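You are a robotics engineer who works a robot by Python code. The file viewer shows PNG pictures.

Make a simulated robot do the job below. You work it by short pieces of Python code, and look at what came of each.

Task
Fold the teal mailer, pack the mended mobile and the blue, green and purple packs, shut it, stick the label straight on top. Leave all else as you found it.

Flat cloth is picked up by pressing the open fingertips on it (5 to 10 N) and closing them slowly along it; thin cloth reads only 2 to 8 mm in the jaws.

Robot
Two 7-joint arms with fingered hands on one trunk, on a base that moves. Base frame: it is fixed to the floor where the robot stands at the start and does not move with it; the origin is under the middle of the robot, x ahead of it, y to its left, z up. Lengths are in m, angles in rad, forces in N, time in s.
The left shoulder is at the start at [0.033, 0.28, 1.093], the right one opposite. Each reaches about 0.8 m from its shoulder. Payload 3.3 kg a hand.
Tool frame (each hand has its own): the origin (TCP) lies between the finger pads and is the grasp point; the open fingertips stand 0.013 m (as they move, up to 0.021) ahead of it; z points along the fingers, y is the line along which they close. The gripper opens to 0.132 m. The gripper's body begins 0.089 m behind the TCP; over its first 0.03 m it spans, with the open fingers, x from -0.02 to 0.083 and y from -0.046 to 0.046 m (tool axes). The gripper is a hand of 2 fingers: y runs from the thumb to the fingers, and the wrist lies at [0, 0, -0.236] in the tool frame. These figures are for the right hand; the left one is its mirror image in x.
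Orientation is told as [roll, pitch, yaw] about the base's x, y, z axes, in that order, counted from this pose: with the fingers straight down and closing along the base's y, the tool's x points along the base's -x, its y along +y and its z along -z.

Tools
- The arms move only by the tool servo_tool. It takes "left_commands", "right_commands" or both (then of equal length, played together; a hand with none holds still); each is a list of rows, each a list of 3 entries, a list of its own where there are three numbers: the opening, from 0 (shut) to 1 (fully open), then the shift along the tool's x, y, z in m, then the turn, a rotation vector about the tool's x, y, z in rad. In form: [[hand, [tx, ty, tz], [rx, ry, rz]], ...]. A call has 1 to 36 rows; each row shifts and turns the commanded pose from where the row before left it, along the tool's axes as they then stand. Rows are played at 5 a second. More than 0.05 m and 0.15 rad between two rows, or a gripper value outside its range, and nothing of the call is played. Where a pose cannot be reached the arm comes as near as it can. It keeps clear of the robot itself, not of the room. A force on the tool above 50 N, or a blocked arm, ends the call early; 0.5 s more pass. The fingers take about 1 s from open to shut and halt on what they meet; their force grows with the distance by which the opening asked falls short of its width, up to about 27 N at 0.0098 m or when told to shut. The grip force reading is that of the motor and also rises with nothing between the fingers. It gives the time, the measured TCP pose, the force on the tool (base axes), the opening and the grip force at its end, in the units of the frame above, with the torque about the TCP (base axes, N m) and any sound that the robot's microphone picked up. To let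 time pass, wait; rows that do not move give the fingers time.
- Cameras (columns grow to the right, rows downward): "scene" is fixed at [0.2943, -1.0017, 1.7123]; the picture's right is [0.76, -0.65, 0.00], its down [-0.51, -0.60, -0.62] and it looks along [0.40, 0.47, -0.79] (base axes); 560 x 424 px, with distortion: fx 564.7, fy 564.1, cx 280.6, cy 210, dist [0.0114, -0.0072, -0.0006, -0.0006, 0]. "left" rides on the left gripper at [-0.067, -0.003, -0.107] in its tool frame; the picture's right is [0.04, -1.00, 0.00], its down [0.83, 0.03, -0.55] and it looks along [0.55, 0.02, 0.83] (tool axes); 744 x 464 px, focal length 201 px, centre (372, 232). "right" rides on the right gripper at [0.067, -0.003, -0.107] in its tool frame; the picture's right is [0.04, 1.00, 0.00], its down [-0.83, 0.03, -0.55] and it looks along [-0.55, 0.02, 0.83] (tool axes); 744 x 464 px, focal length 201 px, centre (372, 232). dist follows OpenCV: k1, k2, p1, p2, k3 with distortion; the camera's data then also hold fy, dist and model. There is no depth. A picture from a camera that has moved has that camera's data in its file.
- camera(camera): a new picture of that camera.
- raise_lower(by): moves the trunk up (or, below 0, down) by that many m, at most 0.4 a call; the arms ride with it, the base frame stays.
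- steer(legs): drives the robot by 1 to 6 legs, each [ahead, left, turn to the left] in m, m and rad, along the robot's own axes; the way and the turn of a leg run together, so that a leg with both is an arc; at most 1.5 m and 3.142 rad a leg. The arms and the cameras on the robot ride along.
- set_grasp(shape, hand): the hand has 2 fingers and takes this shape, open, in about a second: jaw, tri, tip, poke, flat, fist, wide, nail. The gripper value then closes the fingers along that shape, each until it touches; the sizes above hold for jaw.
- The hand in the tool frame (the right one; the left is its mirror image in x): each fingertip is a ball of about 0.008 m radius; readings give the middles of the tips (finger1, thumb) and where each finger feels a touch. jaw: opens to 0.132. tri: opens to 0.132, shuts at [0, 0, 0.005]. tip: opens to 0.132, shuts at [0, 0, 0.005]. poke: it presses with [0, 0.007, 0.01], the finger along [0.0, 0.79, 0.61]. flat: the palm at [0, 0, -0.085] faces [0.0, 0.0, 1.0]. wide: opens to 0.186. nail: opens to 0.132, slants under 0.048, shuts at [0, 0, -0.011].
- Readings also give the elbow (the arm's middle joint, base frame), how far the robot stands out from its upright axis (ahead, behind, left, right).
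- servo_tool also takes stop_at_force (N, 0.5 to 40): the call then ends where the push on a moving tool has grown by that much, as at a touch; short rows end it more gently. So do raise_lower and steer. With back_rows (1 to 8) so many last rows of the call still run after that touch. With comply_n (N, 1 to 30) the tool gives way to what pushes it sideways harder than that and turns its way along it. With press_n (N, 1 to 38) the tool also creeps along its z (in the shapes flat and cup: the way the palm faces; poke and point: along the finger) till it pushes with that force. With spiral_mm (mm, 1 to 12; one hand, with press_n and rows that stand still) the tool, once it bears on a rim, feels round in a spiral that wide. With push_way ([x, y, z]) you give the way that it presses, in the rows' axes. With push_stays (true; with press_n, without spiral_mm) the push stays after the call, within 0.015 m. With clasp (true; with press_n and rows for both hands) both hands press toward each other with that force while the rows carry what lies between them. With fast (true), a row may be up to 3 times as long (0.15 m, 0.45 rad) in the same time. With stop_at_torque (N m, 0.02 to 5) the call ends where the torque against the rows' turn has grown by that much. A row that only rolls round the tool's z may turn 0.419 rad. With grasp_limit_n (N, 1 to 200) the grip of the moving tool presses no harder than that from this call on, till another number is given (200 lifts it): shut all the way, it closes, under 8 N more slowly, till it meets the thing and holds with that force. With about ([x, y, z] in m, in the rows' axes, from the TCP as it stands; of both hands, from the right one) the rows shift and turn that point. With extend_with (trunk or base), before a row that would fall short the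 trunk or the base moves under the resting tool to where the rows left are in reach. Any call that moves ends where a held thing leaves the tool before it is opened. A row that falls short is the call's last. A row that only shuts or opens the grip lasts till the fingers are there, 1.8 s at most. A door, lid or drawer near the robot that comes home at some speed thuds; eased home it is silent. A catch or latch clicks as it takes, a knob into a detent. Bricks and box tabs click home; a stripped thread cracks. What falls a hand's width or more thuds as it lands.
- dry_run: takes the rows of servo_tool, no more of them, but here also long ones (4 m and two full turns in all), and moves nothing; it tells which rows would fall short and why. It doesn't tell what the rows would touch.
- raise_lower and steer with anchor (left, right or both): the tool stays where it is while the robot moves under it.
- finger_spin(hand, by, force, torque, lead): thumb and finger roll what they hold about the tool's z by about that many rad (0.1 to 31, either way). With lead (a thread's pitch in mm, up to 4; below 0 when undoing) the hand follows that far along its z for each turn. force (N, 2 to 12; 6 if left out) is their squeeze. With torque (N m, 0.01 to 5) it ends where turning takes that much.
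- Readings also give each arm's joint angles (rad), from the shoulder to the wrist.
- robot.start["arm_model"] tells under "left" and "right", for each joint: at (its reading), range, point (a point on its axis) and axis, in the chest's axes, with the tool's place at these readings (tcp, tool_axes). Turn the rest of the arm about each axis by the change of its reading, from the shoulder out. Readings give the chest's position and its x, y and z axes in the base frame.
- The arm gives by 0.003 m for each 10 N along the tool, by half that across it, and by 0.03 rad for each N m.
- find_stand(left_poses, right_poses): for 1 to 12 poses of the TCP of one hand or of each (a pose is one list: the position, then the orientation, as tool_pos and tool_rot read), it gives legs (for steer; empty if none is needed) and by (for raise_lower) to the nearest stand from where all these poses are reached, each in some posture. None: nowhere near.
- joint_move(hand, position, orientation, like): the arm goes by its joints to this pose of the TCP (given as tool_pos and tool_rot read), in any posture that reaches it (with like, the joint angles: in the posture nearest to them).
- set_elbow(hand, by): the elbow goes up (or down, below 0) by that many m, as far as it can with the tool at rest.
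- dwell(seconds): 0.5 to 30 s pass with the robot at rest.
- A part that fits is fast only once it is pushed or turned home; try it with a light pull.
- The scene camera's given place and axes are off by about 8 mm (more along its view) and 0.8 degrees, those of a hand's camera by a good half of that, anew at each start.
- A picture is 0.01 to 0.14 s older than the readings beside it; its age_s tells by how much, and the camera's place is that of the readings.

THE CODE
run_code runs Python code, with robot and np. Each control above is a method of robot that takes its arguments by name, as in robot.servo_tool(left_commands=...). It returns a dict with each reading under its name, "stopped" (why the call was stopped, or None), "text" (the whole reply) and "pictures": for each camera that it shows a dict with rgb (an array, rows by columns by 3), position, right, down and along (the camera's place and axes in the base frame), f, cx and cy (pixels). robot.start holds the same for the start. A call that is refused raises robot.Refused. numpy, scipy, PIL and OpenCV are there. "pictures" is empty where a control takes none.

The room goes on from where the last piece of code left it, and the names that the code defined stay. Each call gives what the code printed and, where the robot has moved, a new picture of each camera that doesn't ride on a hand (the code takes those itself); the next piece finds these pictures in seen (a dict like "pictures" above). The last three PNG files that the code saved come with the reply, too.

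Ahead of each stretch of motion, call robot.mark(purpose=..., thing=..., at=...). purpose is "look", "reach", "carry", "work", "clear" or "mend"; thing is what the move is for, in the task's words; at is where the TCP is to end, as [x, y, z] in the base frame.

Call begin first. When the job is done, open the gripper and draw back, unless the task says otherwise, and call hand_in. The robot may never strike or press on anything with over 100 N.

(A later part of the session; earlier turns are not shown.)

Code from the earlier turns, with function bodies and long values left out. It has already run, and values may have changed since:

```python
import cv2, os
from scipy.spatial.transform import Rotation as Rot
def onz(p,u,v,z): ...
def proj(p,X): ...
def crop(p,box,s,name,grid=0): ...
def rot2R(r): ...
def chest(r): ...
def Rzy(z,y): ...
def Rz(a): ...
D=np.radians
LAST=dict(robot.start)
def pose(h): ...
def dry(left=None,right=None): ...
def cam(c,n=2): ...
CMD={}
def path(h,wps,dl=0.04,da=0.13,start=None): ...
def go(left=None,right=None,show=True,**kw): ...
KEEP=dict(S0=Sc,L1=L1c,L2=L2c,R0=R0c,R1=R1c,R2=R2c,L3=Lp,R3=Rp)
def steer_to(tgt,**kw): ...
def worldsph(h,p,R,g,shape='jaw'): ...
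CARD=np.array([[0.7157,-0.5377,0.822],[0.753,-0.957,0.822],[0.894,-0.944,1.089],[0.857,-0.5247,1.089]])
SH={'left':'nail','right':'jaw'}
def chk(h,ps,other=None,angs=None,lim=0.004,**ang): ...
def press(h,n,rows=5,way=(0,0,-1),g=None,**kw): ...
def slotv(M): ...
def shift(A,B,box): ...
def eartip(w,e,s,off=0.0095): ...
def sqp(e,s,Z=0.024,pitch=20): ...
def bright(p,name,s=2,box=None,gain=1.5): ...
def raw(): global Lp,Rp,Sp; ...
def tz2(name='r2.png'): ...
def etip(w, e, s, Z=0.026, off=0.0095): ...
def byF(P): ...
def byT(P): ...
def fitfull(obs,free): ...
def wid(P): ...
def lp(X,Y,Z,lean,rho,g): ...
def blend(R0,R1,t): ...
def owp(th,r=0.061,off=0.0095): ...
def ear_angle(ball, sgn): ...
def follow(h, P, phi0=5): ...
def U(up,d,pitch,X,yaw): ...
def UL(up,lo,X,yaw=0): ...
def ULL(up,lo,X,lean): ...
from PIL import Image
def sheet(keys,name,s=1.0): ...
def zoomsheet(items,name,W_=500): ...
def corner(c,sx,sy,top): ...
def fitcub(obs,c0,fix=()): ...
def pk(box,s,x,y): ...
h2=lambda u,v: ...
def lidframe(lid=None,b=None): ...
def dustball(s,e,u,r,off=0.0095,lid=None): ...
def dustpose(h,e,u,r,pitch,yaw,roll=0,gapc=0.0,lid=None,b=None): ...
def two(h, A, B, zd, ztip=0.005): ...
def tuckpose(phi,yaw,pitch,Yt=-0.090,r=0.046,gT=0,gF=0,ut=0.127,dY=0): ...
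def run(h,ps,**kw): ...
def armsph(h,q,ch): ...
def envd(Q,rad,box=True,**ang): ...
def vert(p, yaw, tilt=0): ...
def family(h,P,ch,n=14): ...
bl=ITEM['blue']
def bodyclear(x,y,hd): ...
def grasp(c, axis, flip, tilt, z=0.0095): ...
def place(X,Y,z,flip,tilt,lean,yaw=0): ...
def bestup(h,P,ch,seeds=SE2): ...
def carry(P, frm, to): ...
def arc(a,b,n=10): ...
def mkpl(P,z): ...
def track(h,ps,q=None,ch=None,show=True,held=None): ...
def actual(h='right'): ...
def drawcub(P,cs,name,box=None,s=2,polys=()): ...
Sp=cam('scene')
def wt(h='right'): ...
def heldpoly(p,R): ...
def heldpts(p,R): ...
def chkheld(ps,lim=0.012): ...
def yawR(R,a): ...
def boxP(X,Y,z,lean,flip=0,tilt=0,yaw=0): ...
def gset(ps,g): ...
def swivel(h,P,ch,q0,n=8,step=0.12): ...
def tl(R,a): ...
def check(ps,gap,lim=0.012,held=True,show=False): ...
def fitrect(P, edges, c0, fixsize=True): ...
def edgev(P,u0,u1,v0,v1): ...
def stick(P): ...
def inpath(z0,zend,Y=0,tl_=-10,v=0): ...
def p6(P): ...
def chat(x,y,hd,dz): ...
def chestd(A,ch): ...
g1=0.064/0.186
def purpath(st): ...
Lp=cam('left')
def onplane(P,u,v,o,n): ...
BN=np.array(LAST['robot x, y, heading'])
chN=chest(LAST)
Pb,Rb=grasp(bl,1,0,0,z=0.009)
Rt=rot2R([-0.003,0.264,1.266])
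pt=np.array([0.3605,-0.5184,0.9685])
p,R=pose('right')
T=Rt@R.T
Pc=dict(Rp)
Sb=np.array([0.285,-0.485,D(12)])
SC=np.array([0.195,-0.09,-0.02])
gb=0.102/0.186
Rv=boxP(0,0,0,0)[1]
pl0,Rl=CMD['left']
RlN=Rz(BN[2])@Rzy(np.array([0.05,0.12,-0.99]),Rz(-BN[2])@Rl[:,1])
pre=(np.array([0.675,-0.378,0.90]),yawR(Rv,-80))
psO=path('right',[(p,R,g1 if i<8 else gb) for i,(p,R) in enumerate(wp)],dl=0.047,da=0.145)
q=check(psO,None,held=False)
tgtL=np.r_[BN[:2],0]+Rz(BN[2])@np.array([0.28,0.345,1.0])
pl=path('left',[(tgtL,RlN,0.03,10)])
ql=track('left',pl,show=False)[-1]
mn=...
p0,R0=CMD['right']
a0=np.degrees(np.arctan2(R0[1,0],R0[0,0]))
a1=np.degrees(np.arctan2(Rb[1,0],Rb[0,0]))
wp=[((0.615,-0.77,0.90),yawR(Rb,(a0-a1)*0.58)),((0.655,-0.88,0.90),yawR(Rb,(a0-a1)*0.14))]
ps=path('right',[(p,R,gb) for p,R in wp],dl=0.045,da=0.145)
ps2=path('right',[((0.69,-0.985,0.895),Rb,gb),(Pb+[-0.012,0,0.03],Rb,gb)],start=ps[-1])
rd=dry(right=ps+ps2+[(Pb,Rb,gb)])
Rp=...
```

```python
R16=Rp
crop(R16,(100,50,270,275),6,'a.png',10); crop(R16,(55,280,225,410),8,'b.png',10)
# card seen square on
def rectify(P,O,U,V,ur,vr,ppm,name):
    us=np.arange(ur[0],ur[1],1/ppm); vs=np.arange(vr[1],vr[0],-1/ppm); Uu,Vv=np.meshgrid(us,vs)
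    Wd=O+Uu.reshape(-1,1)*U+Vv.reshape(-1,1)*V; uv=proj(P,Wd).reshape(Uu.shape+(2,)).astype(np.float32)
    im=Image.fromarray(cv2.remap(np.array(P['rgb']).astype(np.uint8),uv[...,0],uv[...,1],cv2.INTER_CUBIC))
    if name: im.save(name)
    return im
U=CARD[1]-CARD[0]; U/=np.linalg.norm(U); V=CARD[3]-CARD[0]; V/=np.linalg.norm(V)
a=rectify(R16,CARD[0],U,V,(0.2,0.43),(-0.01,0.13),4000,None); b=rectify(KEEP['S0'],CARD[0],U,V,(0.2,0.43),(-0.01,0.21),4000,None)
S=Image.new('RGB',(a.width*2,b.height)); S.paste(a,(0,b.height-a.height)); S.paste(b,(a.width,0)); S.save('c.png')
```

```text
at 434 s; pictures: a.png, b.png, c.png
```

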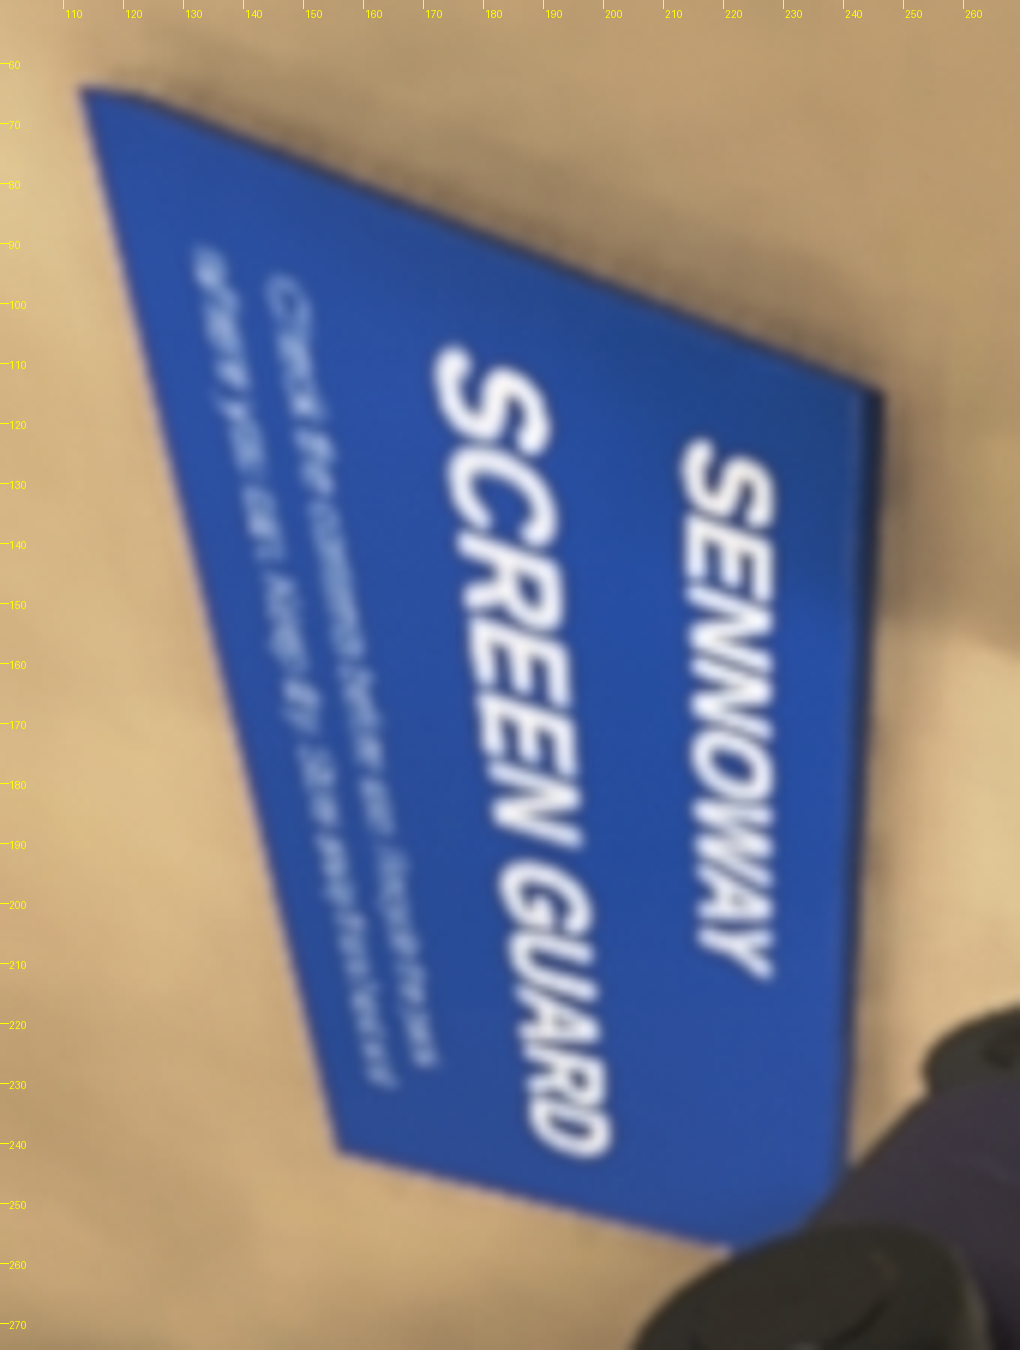

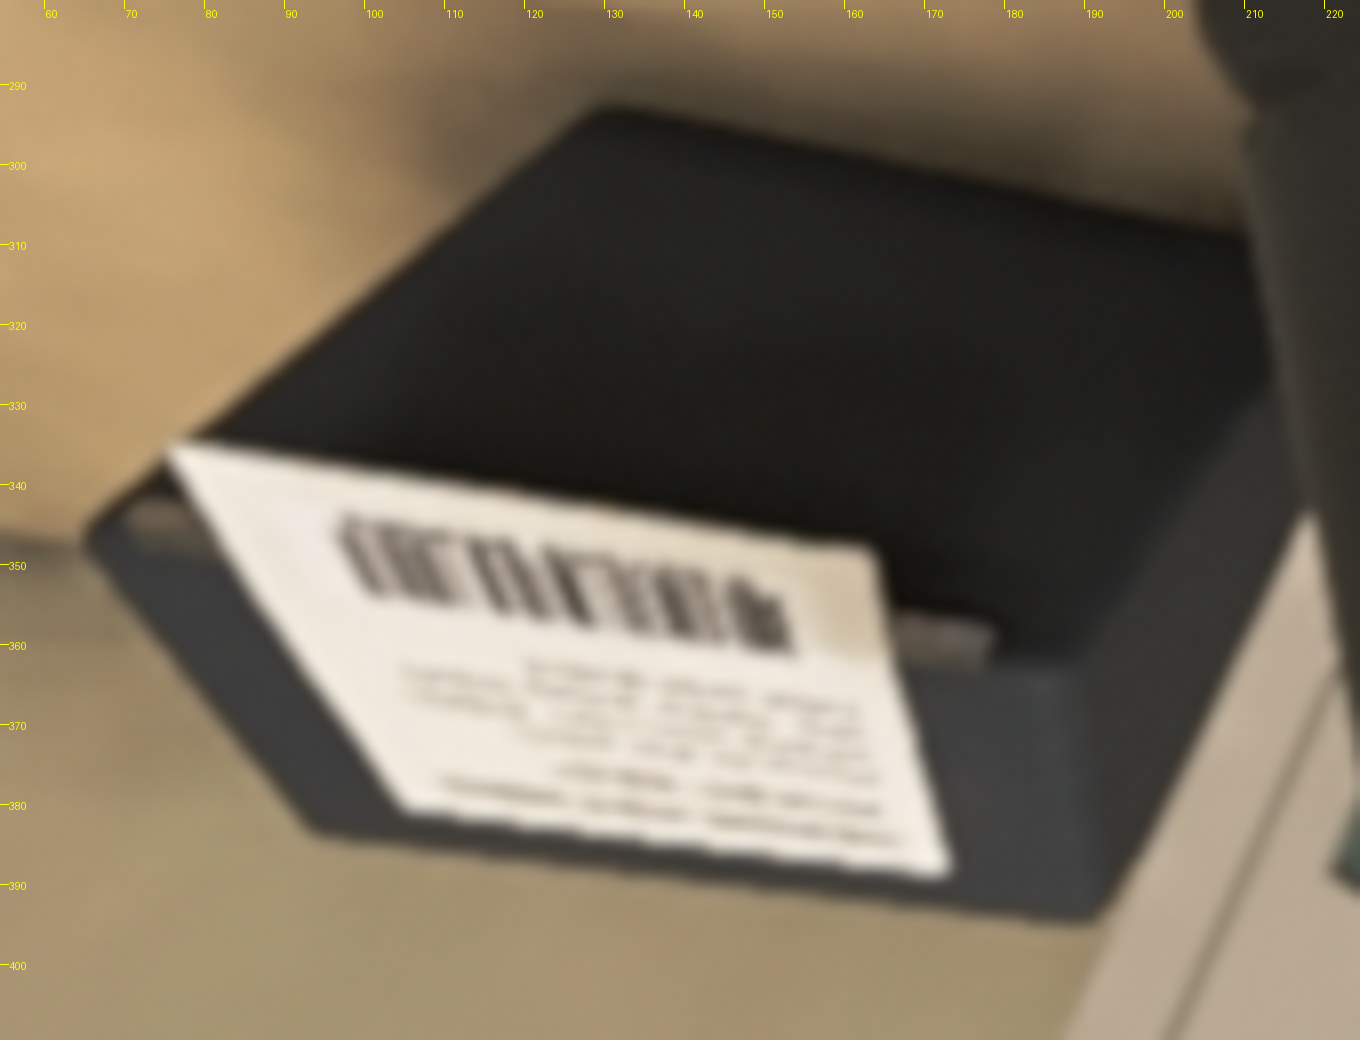

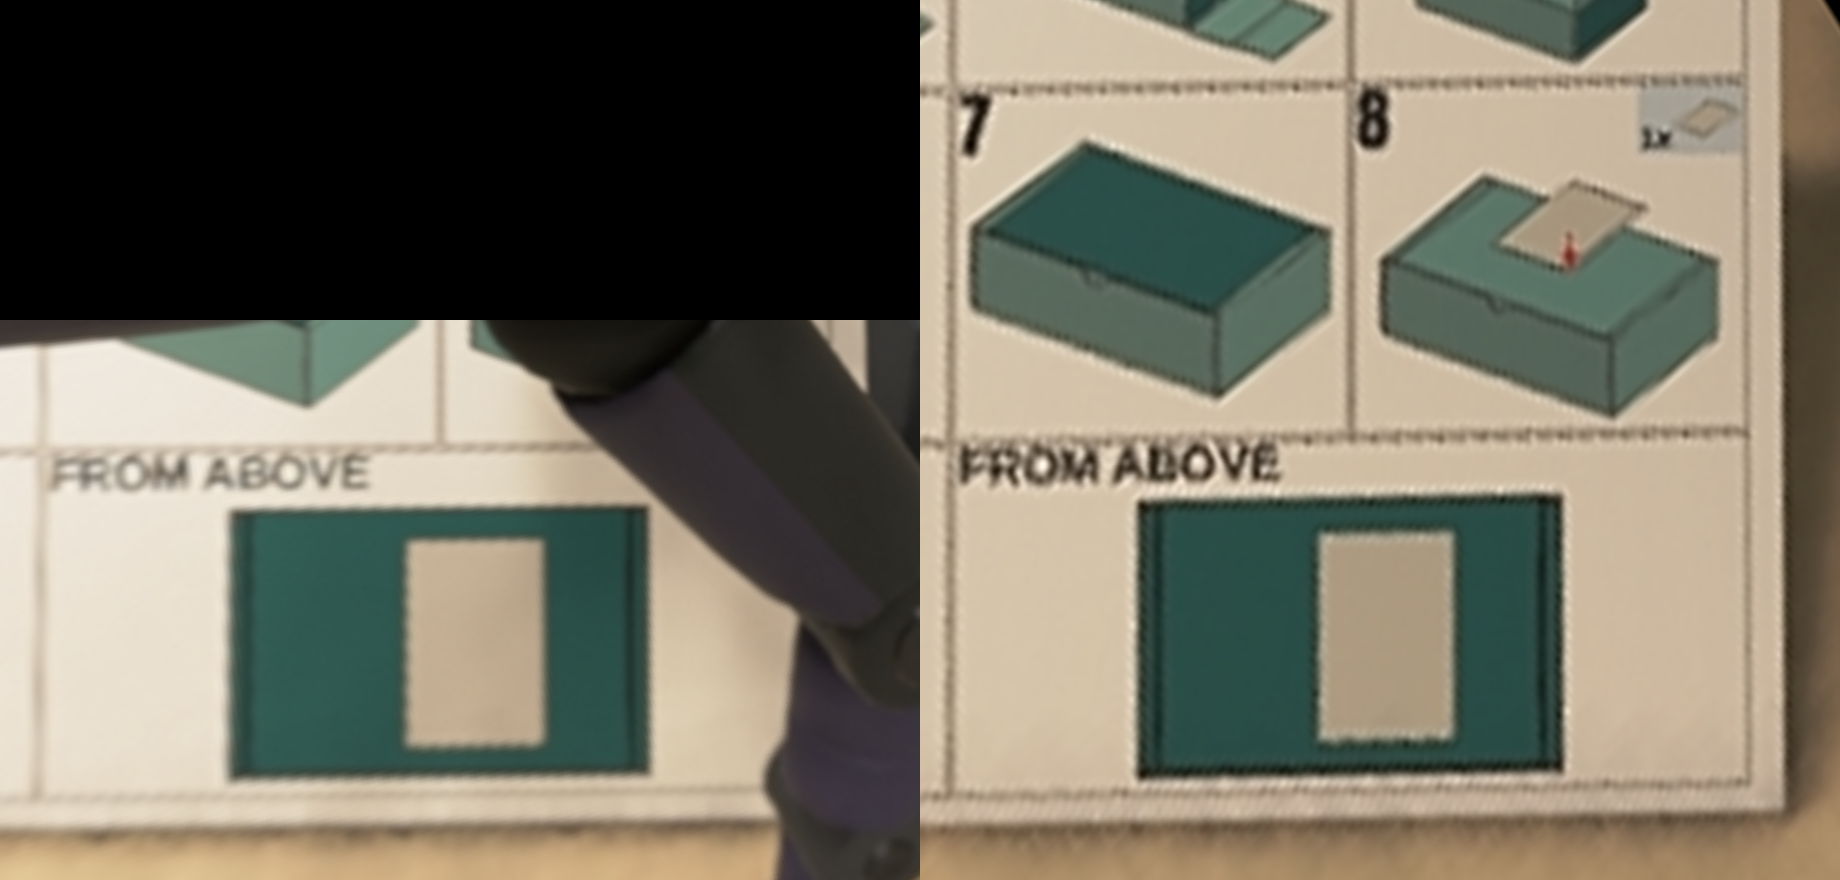

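```python
obs=[('R16',(-1,-1,1),112.5,63.8),('R16',(-1,-1,0),121.5,65.0),('R16',(-1,1,1),243.3,115.5),('R16',(-1,1,0),247,115),('R16',(1,-1,1),155.7,241.3)]
b2=fitcub(obs,bl); drawcub(R16,[b2],'a.png',(100,50,270,275),6)
a=np.array(R16['rgb']).astype(float)
for v in (125,140,170,200): 
    e0=proj(R16,np.linspace(corner(b2,-1,1,0),corner(b2,1,1,0),50)); e1=proj(R16,np.linspace(corner(b2,-1,1,1),corner(b2,1,1,1),50))
    print(v,np.interp(v,e1[:,1],e1[:,0]).round(1),np.interp(v,e0[:,1],e0[:,0]).round(1),a[v,237:251,2].round(),a[v,237:251,0].round())
crop(KEEP['S0'],(470,360,560,424),12,'b.png',10)
```

```text
[ 0.7398 -1.0308  0.1211  0.1642  0.0848  0.0062] res [-0.1, -0.1, 0.0, -0.2, -0.2, 0.3, 0.0, 0.1, 0.3, -0.1]
125 242.8 246.6 [131. 130. 129. 129. 130. 124. 103.  81.  65.  63.  73.  84.  84.  82.] [ 34.  34.  34.  36.  41.  45.  39.  32.  33.  51.  84. 112. 124. 127.]
140 242.2 245.9 [137. 136. 135. 135. 132. 116.  93.  73.  65.  73.  86.  88.  86.  85.] [ 35.  35.  37.  42.  47.  46.  38.  36.  47.  79. 113. 128. 130. 131.]
170 241.1 244.5 [163. 162. 160. 152. 134. 108.  87.  83.  92. 102. 106. 108. 110. 114.] [ 39.  40.  43.  47.  47.  45.  50.  74. 114. 147. 163. 172. 177. 182.]
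200 240.0 243.1 [161. 160. 153. 133. 107.  88.  93. 106. 107. 105. 109. 115. 120. 125.] [ 43.  46.  48.  46.  47.  61. 101. 142. 159. 164. 172. 182. 190. 198.]
at 434 s; pictures: a.png, b.png
```

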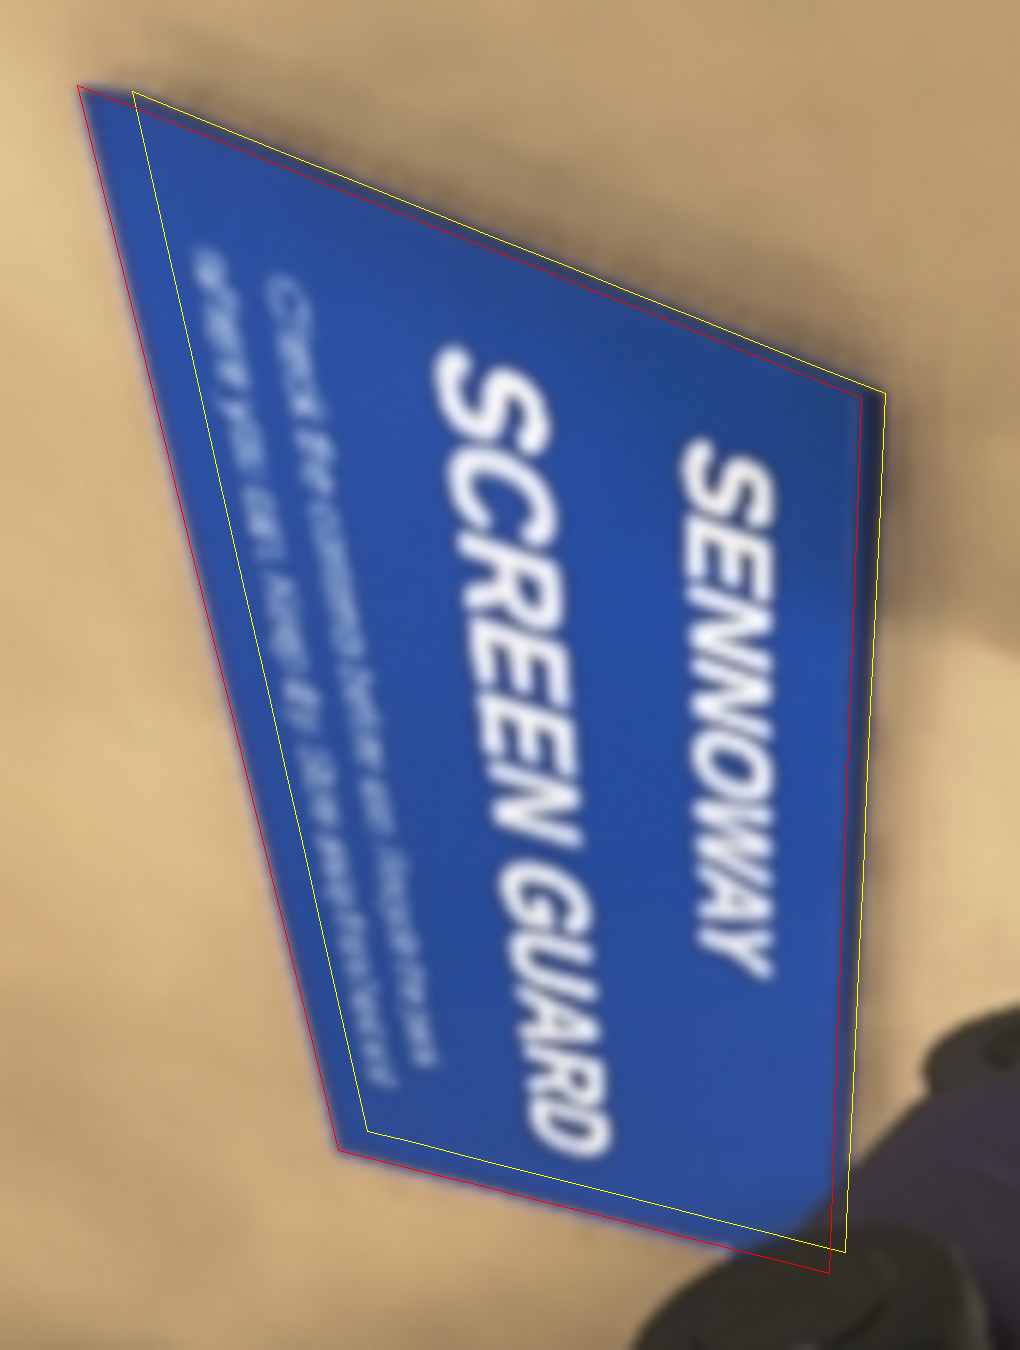

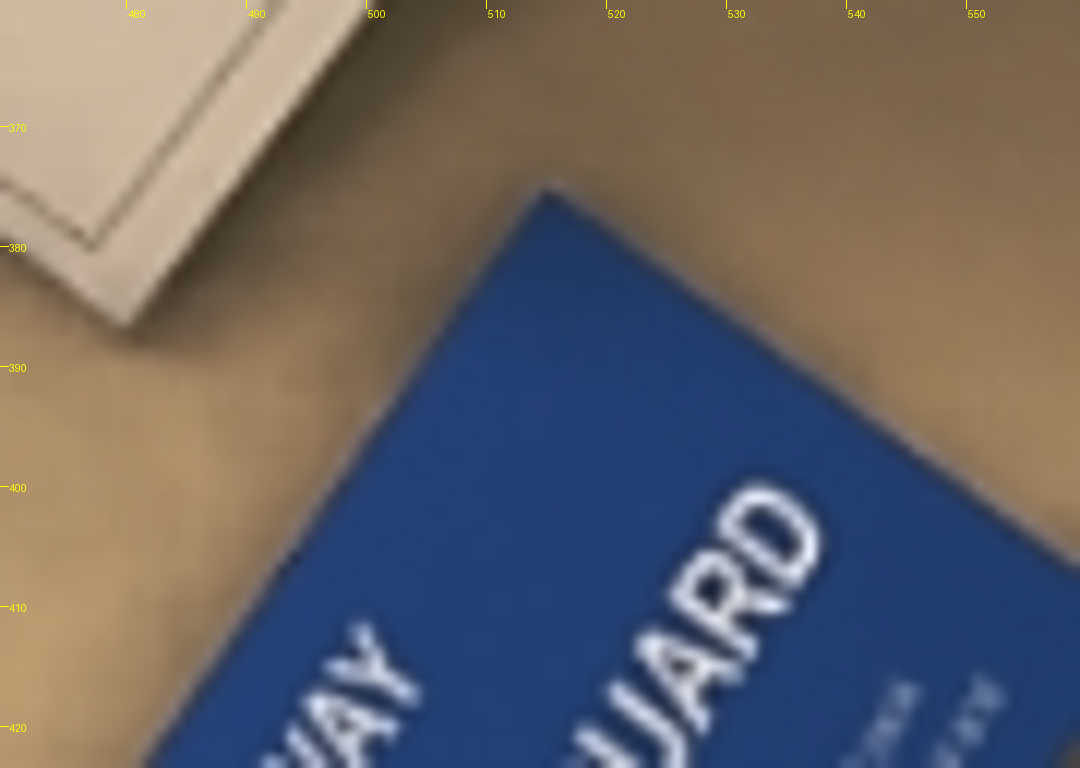

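```python
bl=b2; Pb,Rb=grasp(bl,1,0,0,z=0.009); gb=0.094/0.186
robot.mark(purpose='reach',thing='blue pack',at=[round(float(v),3) for v in Pb])
ps2=path('right',[((0.69,-0.985,0.893),Rb,gb),(Pb+[-0.012,-0.002,0.034],Rb,gb),(Pb+[-0.002,-0.001,0.016],Rb,gb)]); check(ps2,None,held=False)
r=go(right=ps2); actual(); wt()
Rp=cam('right',4); KEEP['R17']=Rp; drawcub(Rp,[bl],'r.png',polys=[CARD])
```

```text
right 5 card:Ftip29
t 435.4 stopped: None
  right [0.7356, -1.0346, 0.8526] [0.0, 0.004, 0.126] F [-0.8, -0.4, 0.9] gap 0.0954 g 0.0 q [ 1.67  1.23 -2.14  1.08 -1.15  0.25 -0.01]
  > right joints allow a turn about the tool's z of: [3.142, -3.142]
  err right [-0.0022 -0.0028  0.0026] 0.006 tips [array([ 0.275 , -0.8196,  0.0247]), array([ 0.3055, -0.9252,  0.0262])]
elbow [0.5471, -0.9903, 1.2325] arm {'card': 0.094, 'wall': 0.364, 'table': 0.165, 'box': 0.545} hand {'card': 0.033, 'wall': 0.379, 'table': 0.02, 'box': 0.714} chest [0.2918, -0.4876, 1.2362]
tipsW [[0.7288, -0.9799, 0.8468], [0.742, -1.089, 0.8483]]
at 435 s; pictures: scene, r.png
```

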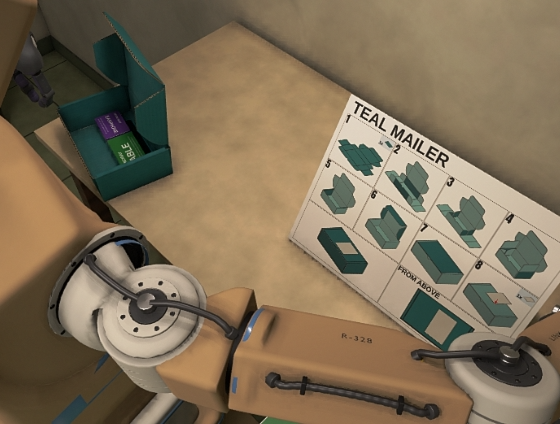

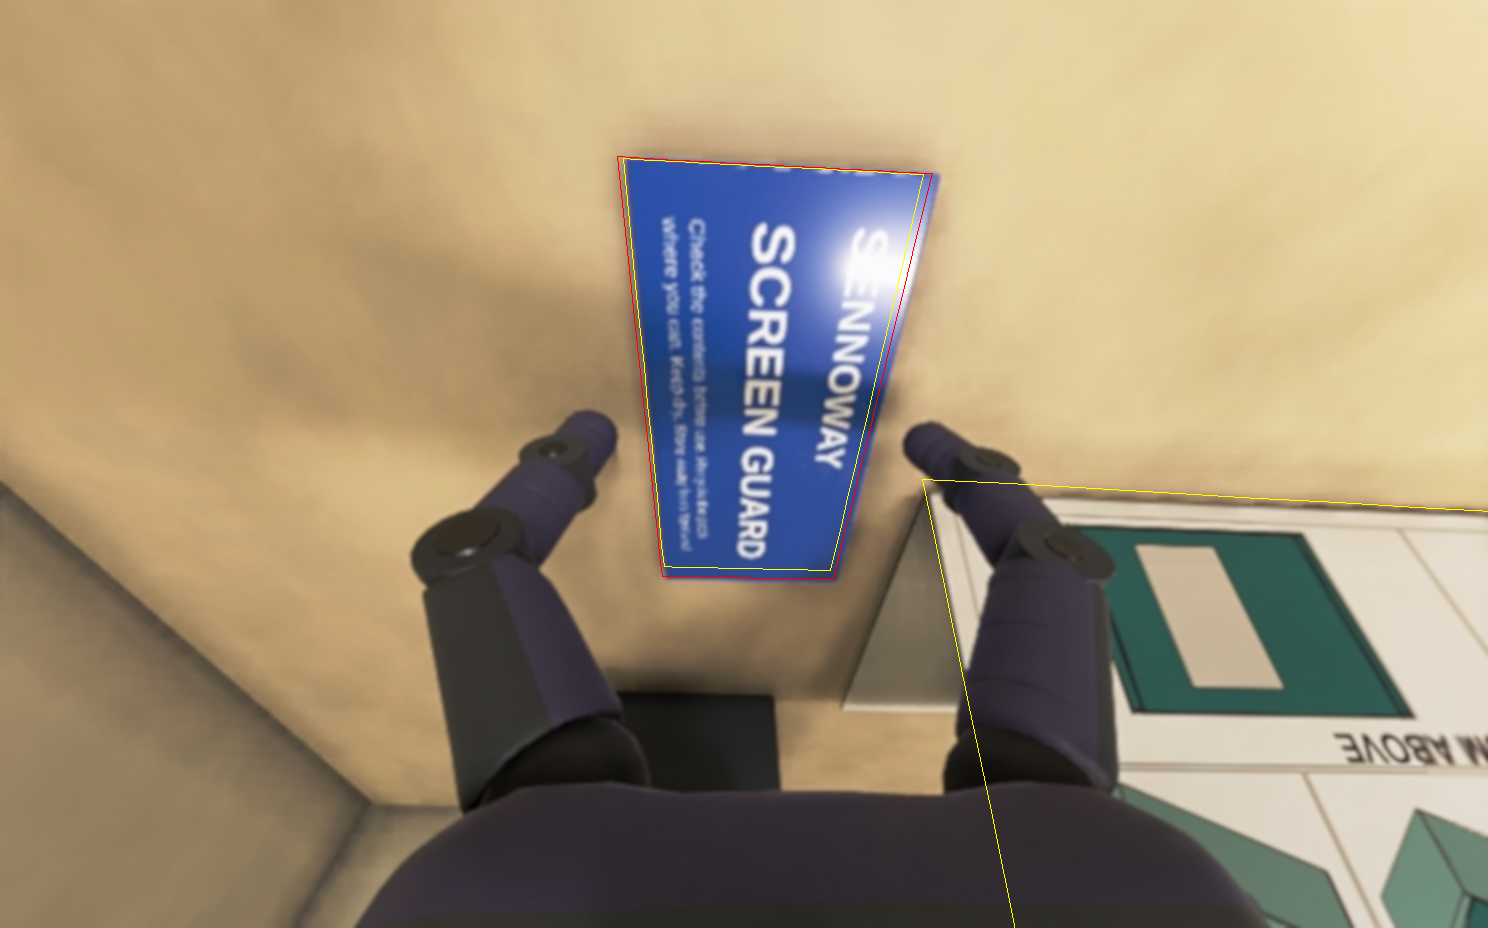

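```python
obs2=obs+[('R17',k,x/2-.5,y/2-.5) for k,x,y in [((-1,-1,1),620,157),((-1,1,1),941,174),((1,1,1),838,581),((1,-1,1),664,577)]]
bl=fitcub(obs2,bl); Pb,Rb0=grasp(bl,1,0,0,z=0.009); Rb=Rb0@Rot.from_rotvec([-0.010,0,0]).as_matrix()
off=np.array([0.001,0.0015,0])
r=go(right=path('right',[(Pb+off+[0,0,0.004],Rb,gb,2),(Pb+off+[0,0,-0.005],Rb,gb,4)]),stop_at_force=3.0); wt(); print(r['right_torque'])
if r['stopped'] and pose('right')[0][2]<0.837:
    r=press('right',3,rows=8,g=0.0,grasp_limit_n=2); wt(); print(r['right_torque'])
Rp=cam('right',4); E0=Rp; drawcub(Rp,[bl],'r.png',(250,50,520,330),4)
```

```text
[ 0.7389 -1.0298  0.1239  0.1631  0.085   0.0075] res [-0.8, 0.1, 1.3, 0.3, 0.3, 0.6, 1.4, 0.3, 0.3, 0.2, -0.4, -0.3, -1.4, -0.8, -0.4, -0.3, -0.0, -0.0]
t 437.4 stopped: stopped in row 6 (right hand): the force on the tool changed by as much as was asked; the commanded pose now lies on the row's line, as far along as the tool got
  right [0.7386, -1.0297, 0.8341] [0.006, 0.0, 0.128] F [-0.3, -0.2, 0.4] gap 0.0936 g 0.1 q [ 1.6   1.2  -2.13  1.05 -1.08  0.27  0.01]
  > right joints allow a turn about the tool's z of: [3.142, -3.142]
  > stopped in row 6 (right hand): the force on the tool changed by as much as was asked; the commanded pose now lies on the row's line, as far along as the tool got
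  err right [-0.0013 -0.0014  0.0051] 0.006 tips [array([ 0.2771, -0.8142,  0.0067]), array([ 0.3078, -0.9198,  0.0074])]
tipsW [[0.7316, -0.9749, 0.8288], [0.7451, -1.0841, 0.8295]]
[-0.04, 0.01, 0.03]
t 440.4 stopped: None
  right [0.7386, -1.0299, 0.8339] [0.008, 0.002, 0.128] F [-1.0, -0.2, 2.8] gap 0.0802 g 1.8 q [ 1.59  1.19 -2.13  1.04 -1.08  0.28  0.01]
  > left_mean force: [0.15, 0.11, -0.08]
  > right_mean force: [-0.74, 0.38, 2.9]
  > right_touch: [[-0.0001, 0.0454, 0.0102], [-0.0005, -0.0491, 0.0076]]
  > right joints allow a turn about the tool's z of: [3.142, -3.142]
[array([ 0.2795, -0.8219,  0.0076]), array([ 0.3071, -0.9166,  0.0059])] [[-0.0002, 0.0473, 0.0046], [0.0002, -0.0514, 0.0055]]
tipsW [[0.7327, -0.9829, 0.8297], [0.7449, -1.0809, 0.828]]
[0.02, 0.0, 0.03]
at 440 s; pictures: scene, r.png
```

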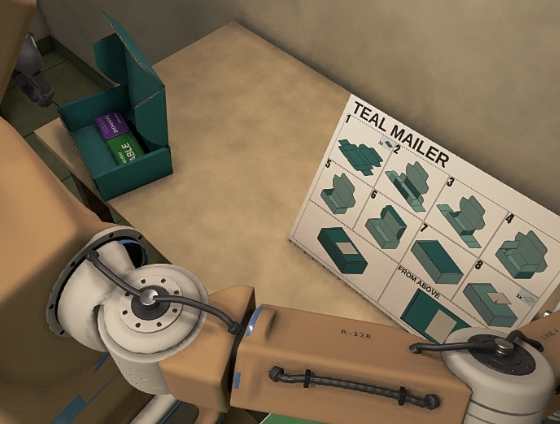

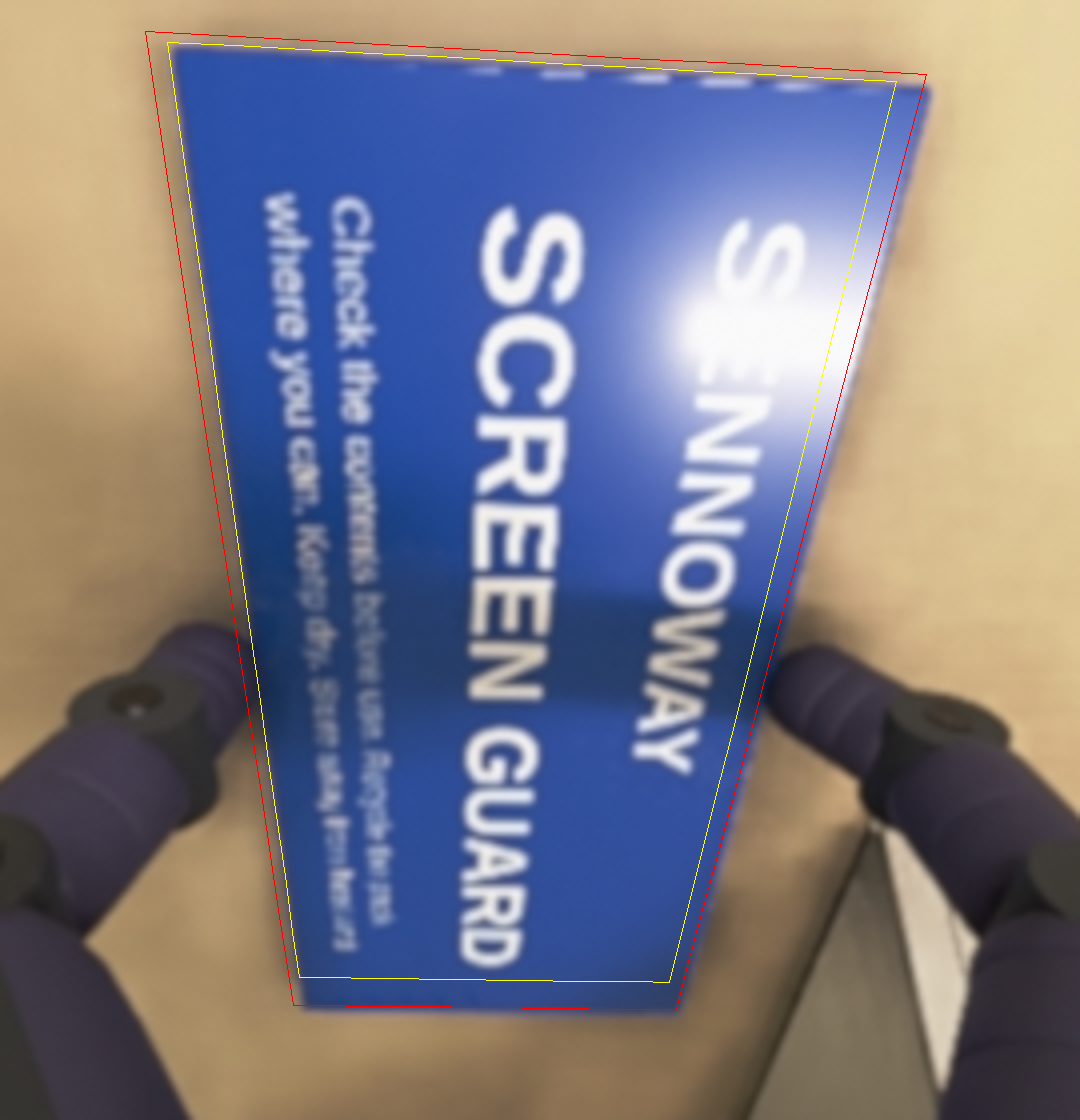

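```python
def shift(P0,P1,box):
    a=np.array(P0['rgb']).astype(np.float32)[...,0]; b=np.array(P1['rgb']).astype(np.float32)[...,0]
    u0,v0,u1,v1=box; M=np.array([[1,0,u0],[0,1,v0]],np.float32)
    try: _,M=cv2.findTransformECC(a[v0:v1,u0:u1].copy(),b,M,cv2.MOTION_TRANSLATION,(3,60,1e-5),None,1)
    except Exception as e: return None
    return np.round([M[0,2]-u0,M[1,2]-v0],2).tolist()
def trackb(P0,P1): return [shift(P0,P1,b) for b in ((318,205,352,235),(362,205,392,235),(405,208,432,238),(362,265,388,296),(366,100,398,135))]
p0,R0=pose('right'); bq=bl.copy(); bq[:2]+=[0.001,0.0015]; bq[5]=0.0065; HELD=np.array([R0.T@(corner(bq,sx,sy,t)-p0) for sx in(-1,1) for sy in(-1,1) for t in(0,1)])
robot.mark(purpose='carry',thing='blue pack',at=[0.592,-0.128,0.865])
pz=CMD['right'][0]
r=go(right=path('right',[(pz+[0,0,0.003],Rb,0,1),(pz+[-0.002,0,0.008],Rb,0,1)])); wt()
E1=cam('right',4); print(r['t'],trackb(E0,E1))
if not r['stopped']:
    r=go(right=path('right',[(pz+[-0.03,-0.003,0.009],Rb,0,2),((0.665,-1.025,pz[2]+0.009),yawR(Rb,14),0,3)])); wt()
    E2=cam('right',4); print(r['t'],trackb(E0,E2)); drawcub(E2,[],'r.png',polys=heldpoly(*pose('right')))
```

```text
t 441.9 stopped: None
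  right [0.737, -1.0297, 0.8391] [0.014, -0.002, 0.122] F [0.4, 0.8, -0.6] gap 0.0801 g 2.2 q [ 1.62  1.21 -2.13  1.06 -1.11  0.27  0.  ]
  > right_touch: [[-0.0004, 0.041, 0.0059], [0.0002, -0.0452, 0.0039]]
  > right joints allow a turn about the tool's z of: [3.142, -3.142]
  err right [ 0.0003 -0.0012 -0.0015] 0.005 tips [array([ 0.2781, -0.8219,  0.0131]), array([ 0.3052, -0.9167,  0.0108])]
tipsW [[0.7314, -0.9827, 0.8352], [0.7431, -1.0807, 0.8329]]
441.9 [[-0.03999999910593033, -0.1599999964237213], [-0.12999999523162842, -0.3100000023841858], [-0.44999998807907104, -0.33000001311302185], [-0.23000000417232513, -2.490000009536743], [0.10999999940395355, 0.5]]
t 443.4 stopped: None
  right [0.6653, -1.025, 0.8436] [0.014, -0.004, 0.368] F [0.6, 0.1, -1.4] gap 0.0801 g 1.9 q [ 1.7   1.51 -2.08  1.47 -1.17  0.06 -0.18]
  > right_touch: [[-0.0004, 0.0415, 0.0056], [-0.0001, -0.0436, 0.0051]]
  > right joints allow a turn about the tool's z of: [3.142, -2.793]
  err right [0.0003 0.     0.002 ] 0.006 tips [array([ 0.1959, -0.8332,  0.0176]), array([ 0.2453, -0.9186,  0.0153])]
tipsW [[0.6485, -0.9807, 0.8397], [0.6836, -1.0729, 0.8374]]
443.4 [[-0.05000000074505806, -0.23999999463558197], [-0.11999999731779099, -0.3700000047683716], [-0.5299999713897705, -0.46000000834465027], [-0.17000000178813934, -3.2799999713897705], [0.1599999964237213, 0.6200000047683716]]
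at 443 s; pictures: scene, r.png
```

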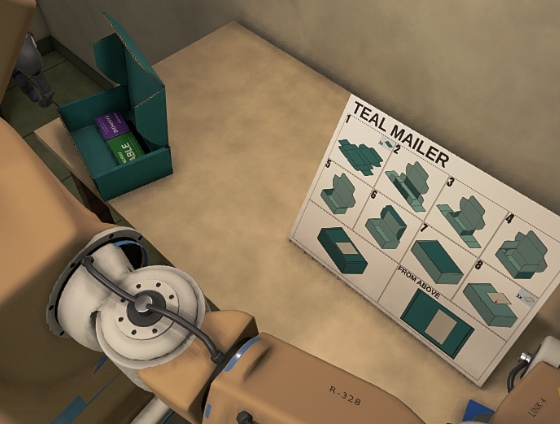

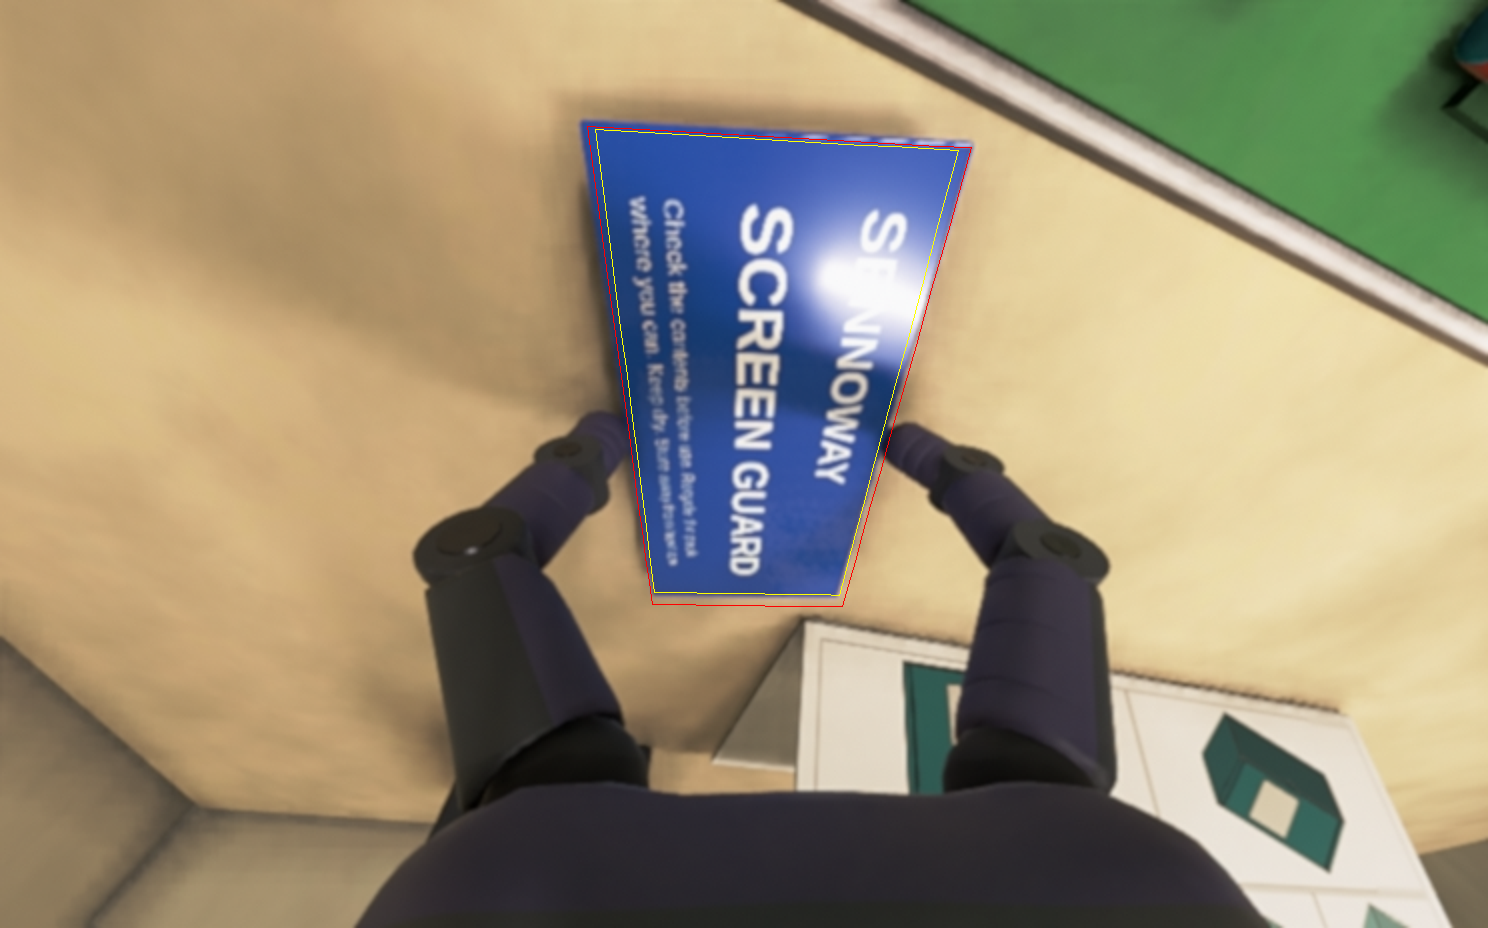

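```python
SC=np.array([0.228,-0.16,0.2]); BN=np.array(LAST['robot x, y, heading']); chN=chest(LAST); B2n=BN
Rf=boxP(0,0,0,0,flip=1)[1]@Rot.from_rotvec([-0.010,0,0]).as_matrix(); R0=CMD['right'][1]; Rq=Rz(BN[2]-SC[2])@Rf
zc=0.847
wp=[((0.652,-0.99,zc),blend(R0,Rq,0.3)),((0.645,-0.90,zc),blend(R0,Rq,0.75)),((0.648,-0.80,zc),Rq),((0.648,-0.705,zc),Rq)]
psA=path('right',[(p,R,0) for p,R in wp],dl=0.036,da=0.13); print(len(psA)); 
SH['right']='jaw'; q=track('right',gset(psA,0.08/0.132),show=False)[-1]; SH['right']='wide'
for i,(p,R,g_) in enumerate(psA):
    Q,rad,N=worldsph('right',p,R,0.08/0.132,'jaw'); print(i,np.round(p,3),round(float(envd(Q,rad)['card']),3),round(float(envd(heldpts(p,R),np.zeros(126),box=False)['card']),3),end=' | ')
print(); dry(right=psA)
for b in arc(BN,SC,6):
    ch=carry(chN,BN,b); P=carry(psA[-1][:2],BN,b); A,pts=armsph('right',q,ch); Q,rad,N=worldsph('right',*P,0.08/0.132,'jaw'); d=envd(np.r_[A[:,:3],Q,heldpts(*P)],np.r_[A[:,3],rad,np.zeros(126)])
    A,pts=armsph('left',np.array(LAST['left_joint angles']),ch); Q,rad,N=worldsph('left',*carry(pose('left'),BN,b),0.03,'jaw'); dl=envd(np.r_[A[:,:3],Q],np.r_[A[:,3],rad])
    print(np.round(b,3),bodyclear(*b),np.round(P[0],3),round(float(d['card']),3),round(float(d['box']),3),round(float(dl['box']),3))
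def bluepath(st,pre=True):
    f=lambda *a,**k: boxP(*a,flip=1,**k)
    wp=[f(0.02,-0.222,0.045,0),f(-0.005,-0.220,0.085,2),f(-0.036,-0.200,0.106,4),f(-0.052,-0.160,0.110,7),f(-0.055,-0.115,0.110,8),f(-0.052,-0.068,0.110,8),f(-0.042,-0.024,0.110,8),f(-0.026,0.002,0.103,8),f(-0.010,0.003,0.082,8),f(0.001,0.003,0.058,8),f(0.004,0.003,0.046,8)]
    return path('right',[(p,R,0,1) for p,R in wp],start=st)
psB=bluepath((*P,0)); print(len(psB)); SH['right']='jaw'; qs=track('right',gset(psB,0.08/0.132),q=q,ch=ch,show=False); chk('right',gset(psB,0.08/0.132),lim=0.012); SH['right']='wide'; chkheld(psB)
for qq in qs:
    A,_=armsph('right',qq,ch); d=chestd(A,ch); print(np.round(qq,2),round(float(envd(A[:,:3],A[:,3])['box']),3),np.round([d[3:9].min(),d[9:].min()],3))
```

```text
13
0 [ 0.661 -1.013  0.843] 0.108 0.026 | 1 [ 0.656 -1.002  0.845] 0.104 0.025 | 2 [ 0.652 -0.99   0.847] 0.093 0.019 | 3 [ 0.65  -0.968  0.847] 0.075 0.017 | 4 [ 0.649 -0.945  0.847] 0.063 0.02 | 5 [ 0.647 -0.922  0.847] 0.059 0.024 | 6 [ 0.645 -0.9    0.847] 0.055 0.029 | 7 [ 0.646 -0.867  0.847] 0.05 0.03 | 8 [ 0.647 -0.833  0.847] 0.045 0.031 | 9 [ 0.648 -0.8    0.847] 0.04 0.033 | 10 [ 0.648 -0.768  0.847] 0.038 0.031 | 11 [ 0.648 -0.737  0.847] 0.035 0.028 | 12 [ 0.648 -0.705  0.847] 0.033 0.026 | 
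DRY 13 every row is in reach
right fingertips at the last pose, as now bent (base frame): [[0.603, -0.698, 0.844], [0.7, -0.712, 0.843]]
[ 0.285 -0.488  0.22 ] [0.08  0.122 0.112 0.137] [ 0.648 -0.705  0.847] 0.026 0.364 0.098
[ 0.275 -0.434  0.217] [0.135 0.128 0.118 0.193] [ 0.637 -0.652  0.847] 0.031 0.311 0.102
[ 0.266 -0.379  0.213] [0.111 0.133 0.124 0.248] [ 0.627 -0.598  0.847] 0.041 0.26 0.11
[ 0.256 -0.324  0.21 ] [0.076 0.139 0.13  0.304] [ 0.616 -0.545  0.847] 0.049 0.208 0.13
[ 0.246 -0.27   0.207] [0.052 0.144 0.135 0.36 ] [ 0.606 -0.491  0.847] 0.068 0.157 0.163
[ 0.237 -0.215  0.203] [0.044 0.15  0.14  0.416] [ 0.596 -0.437  0.847] 0.094 0.106 0.202
[ 0.228 -0.16   0.2  ] [0.041 0.155 0.146 0.471] [ 0.586 -0.384  0.847] 0.123 0.054 0.243
11
[ 1.66  0.67 -1.97  2.16 -1.25 -0.14  0.24] 0.07 [0.105 0.14 ]
[ 1.76  0.65 -1.91  2.36 -1.32 -0.09  0.47] 0.093 [0.103 0.102]
[ 2.02  0.41 -2.11  2.48 -1.09 -0.07  0.75] 0.102 [0.085 0.061]
[ 2.02  0.19 -2.04  2.46 -1.11 -0.07  0.95] 0.101 [0.067 0.037]
[ 2.01  0.05 -2.    2.31 -1.11 -0.02  0.97] 0.092 [0.054 0.042]
[ 2.   -0.05 -1.98  2.11 -1.11  0.06  0.9 ] 0.085 [0.041 0.056]
[ 1.98 -0.15 -1.98  1.89 -1.11  0.13  0.8 ] 0.076 [0.029 0.076]
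[ 1.95 -0.21 -2.02  1.72 -1.1   0.17  0.7 ] 0.058 [0.022 0.096]
[ 1.9  -0.21 -2.08  1.66 -1.06  0.15  0.63] 0.04 [0.023 0.11 ]
[ 1.84 -0.21 -2.13  1.59 -1.03  0.12  0.59] 0.032 [0.023 0.116]
[ 1.81 -0.22 -2.16  1.57 -1.01  0.1   0.57] 0.03 [0.023 0.118]
at 443 s; pictures: scene
```

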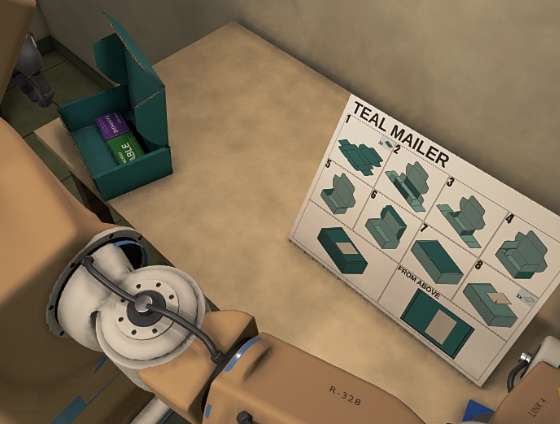

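```python
SC=np.array([0.208,-0.165,0.2])
r=go(right=psA); wt(); E3=cam('right',3); print(r['t'],trackb(E0,E3))
if not r['stopped']:
    r=steer_to(SC); wt(); E4=cam('right',3); print(r['t'],trackb(E0,E4)); print(bodyclear(*LAST['robot x, y, heading']))
    drawcub(E4,[],'r.png',polys=heldpoly(*pose('right')))
    psB=bluepath((*CMD['right'],0)); check(psB,0.08); dry(right=psB)
```

```text
t 447.1 stopped: None
  right [0.6484, -0.7063, 0.8477] [0.012, -0.005, 1.432] F [0.2, 0.4, -0.3] gap 0.0799 g 2.1 q [ 1.63  0.79 -2.02  2.09 -1.18 -0.17  0.05]
  > right_touch: [[-0.0005, 0.0414, 0.0074], [0.0001, -0.0448, 0.0055]]
  > right joints allow a turn about the tool's z of: [2.967, -3.142]
  err right [ 0.0004 -0.0013  0.0007] 0.006 tips [array([ 0.1048, -0.563 ,  0.0216]), array([ 0.2034, -0.5613,  0.0195])]
tipsW [[0.6015, -0.6995, 0.8437], [0.6992, -0.7136, 0.8416]]
447.1 [[-0.20000000298023224, -0.20999999344348907], [-0.4300000071525574, -0.6200000047683716], [-0.8899999856948853, -0.7300000190734863], [-0.4300000071525574, -5.849999904632568], [0.11999999731779099, 1.6799999475479126]]
t 449.4 stopped: None
  left [0.4153, 0.2333, 1.0015] [-0.115, 0.062, -2.872] F [-0.2, -0.2, 0.5] gap 0.0036 g 0.1 q [ 2.34  0.87 -2.2   2.45 -1.32  0.22  1.52]
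  right [0.5688, -0.3879, 0.8491] [0.01, -0.005, 1.415] F [-0.1, 0.1, -0.3] gap 0.0799 g 1.6 q [ 1.63  0.79 -2.02  2.09 -1.18 -0.17  0.05]
  > right_touch: [[-0.0001, 0.0409, 0.0073], [-0.0005, -0.0441, 0.006]]
[0.2066, -0.1598, 0.206] [0.2158, -0.1606, 1.2352]
tipsW [[0.5221, -0.3803, 0.845], [0.6195, -0.396, 0.8431]]
449.4 [[-0.25, -0.14000000059604645], [-0.36000001430511475, -0.5899999737739563], [-0.9399999976158142, -0.6499999761581421], [-0.4399999976158142, -5.949999809265137], [0.10999999940395355, 1.75]]
[0.063 0.176 0.166 0.473]
  arm 9 [ 0.589 -0.124  0.885] box 0.032 e0.000 [ 1.7  -0.15 -1.95  1.46 -1.24  0.03  0.41]
  arm 10 [ 0.592 -0.125  0.873] box 0.03 e0.000 [ 1.68 -0.15 -1.98  1.43 -1.22  0.01  0.39]
DRY 11 every row is in reach
right fingertips at the last pose, as now bent (base frame): [[0.547, -0.117, 0.861], [0.642, -0.133, 0.875]]
at 449 s; pictures: scene, r.png
```

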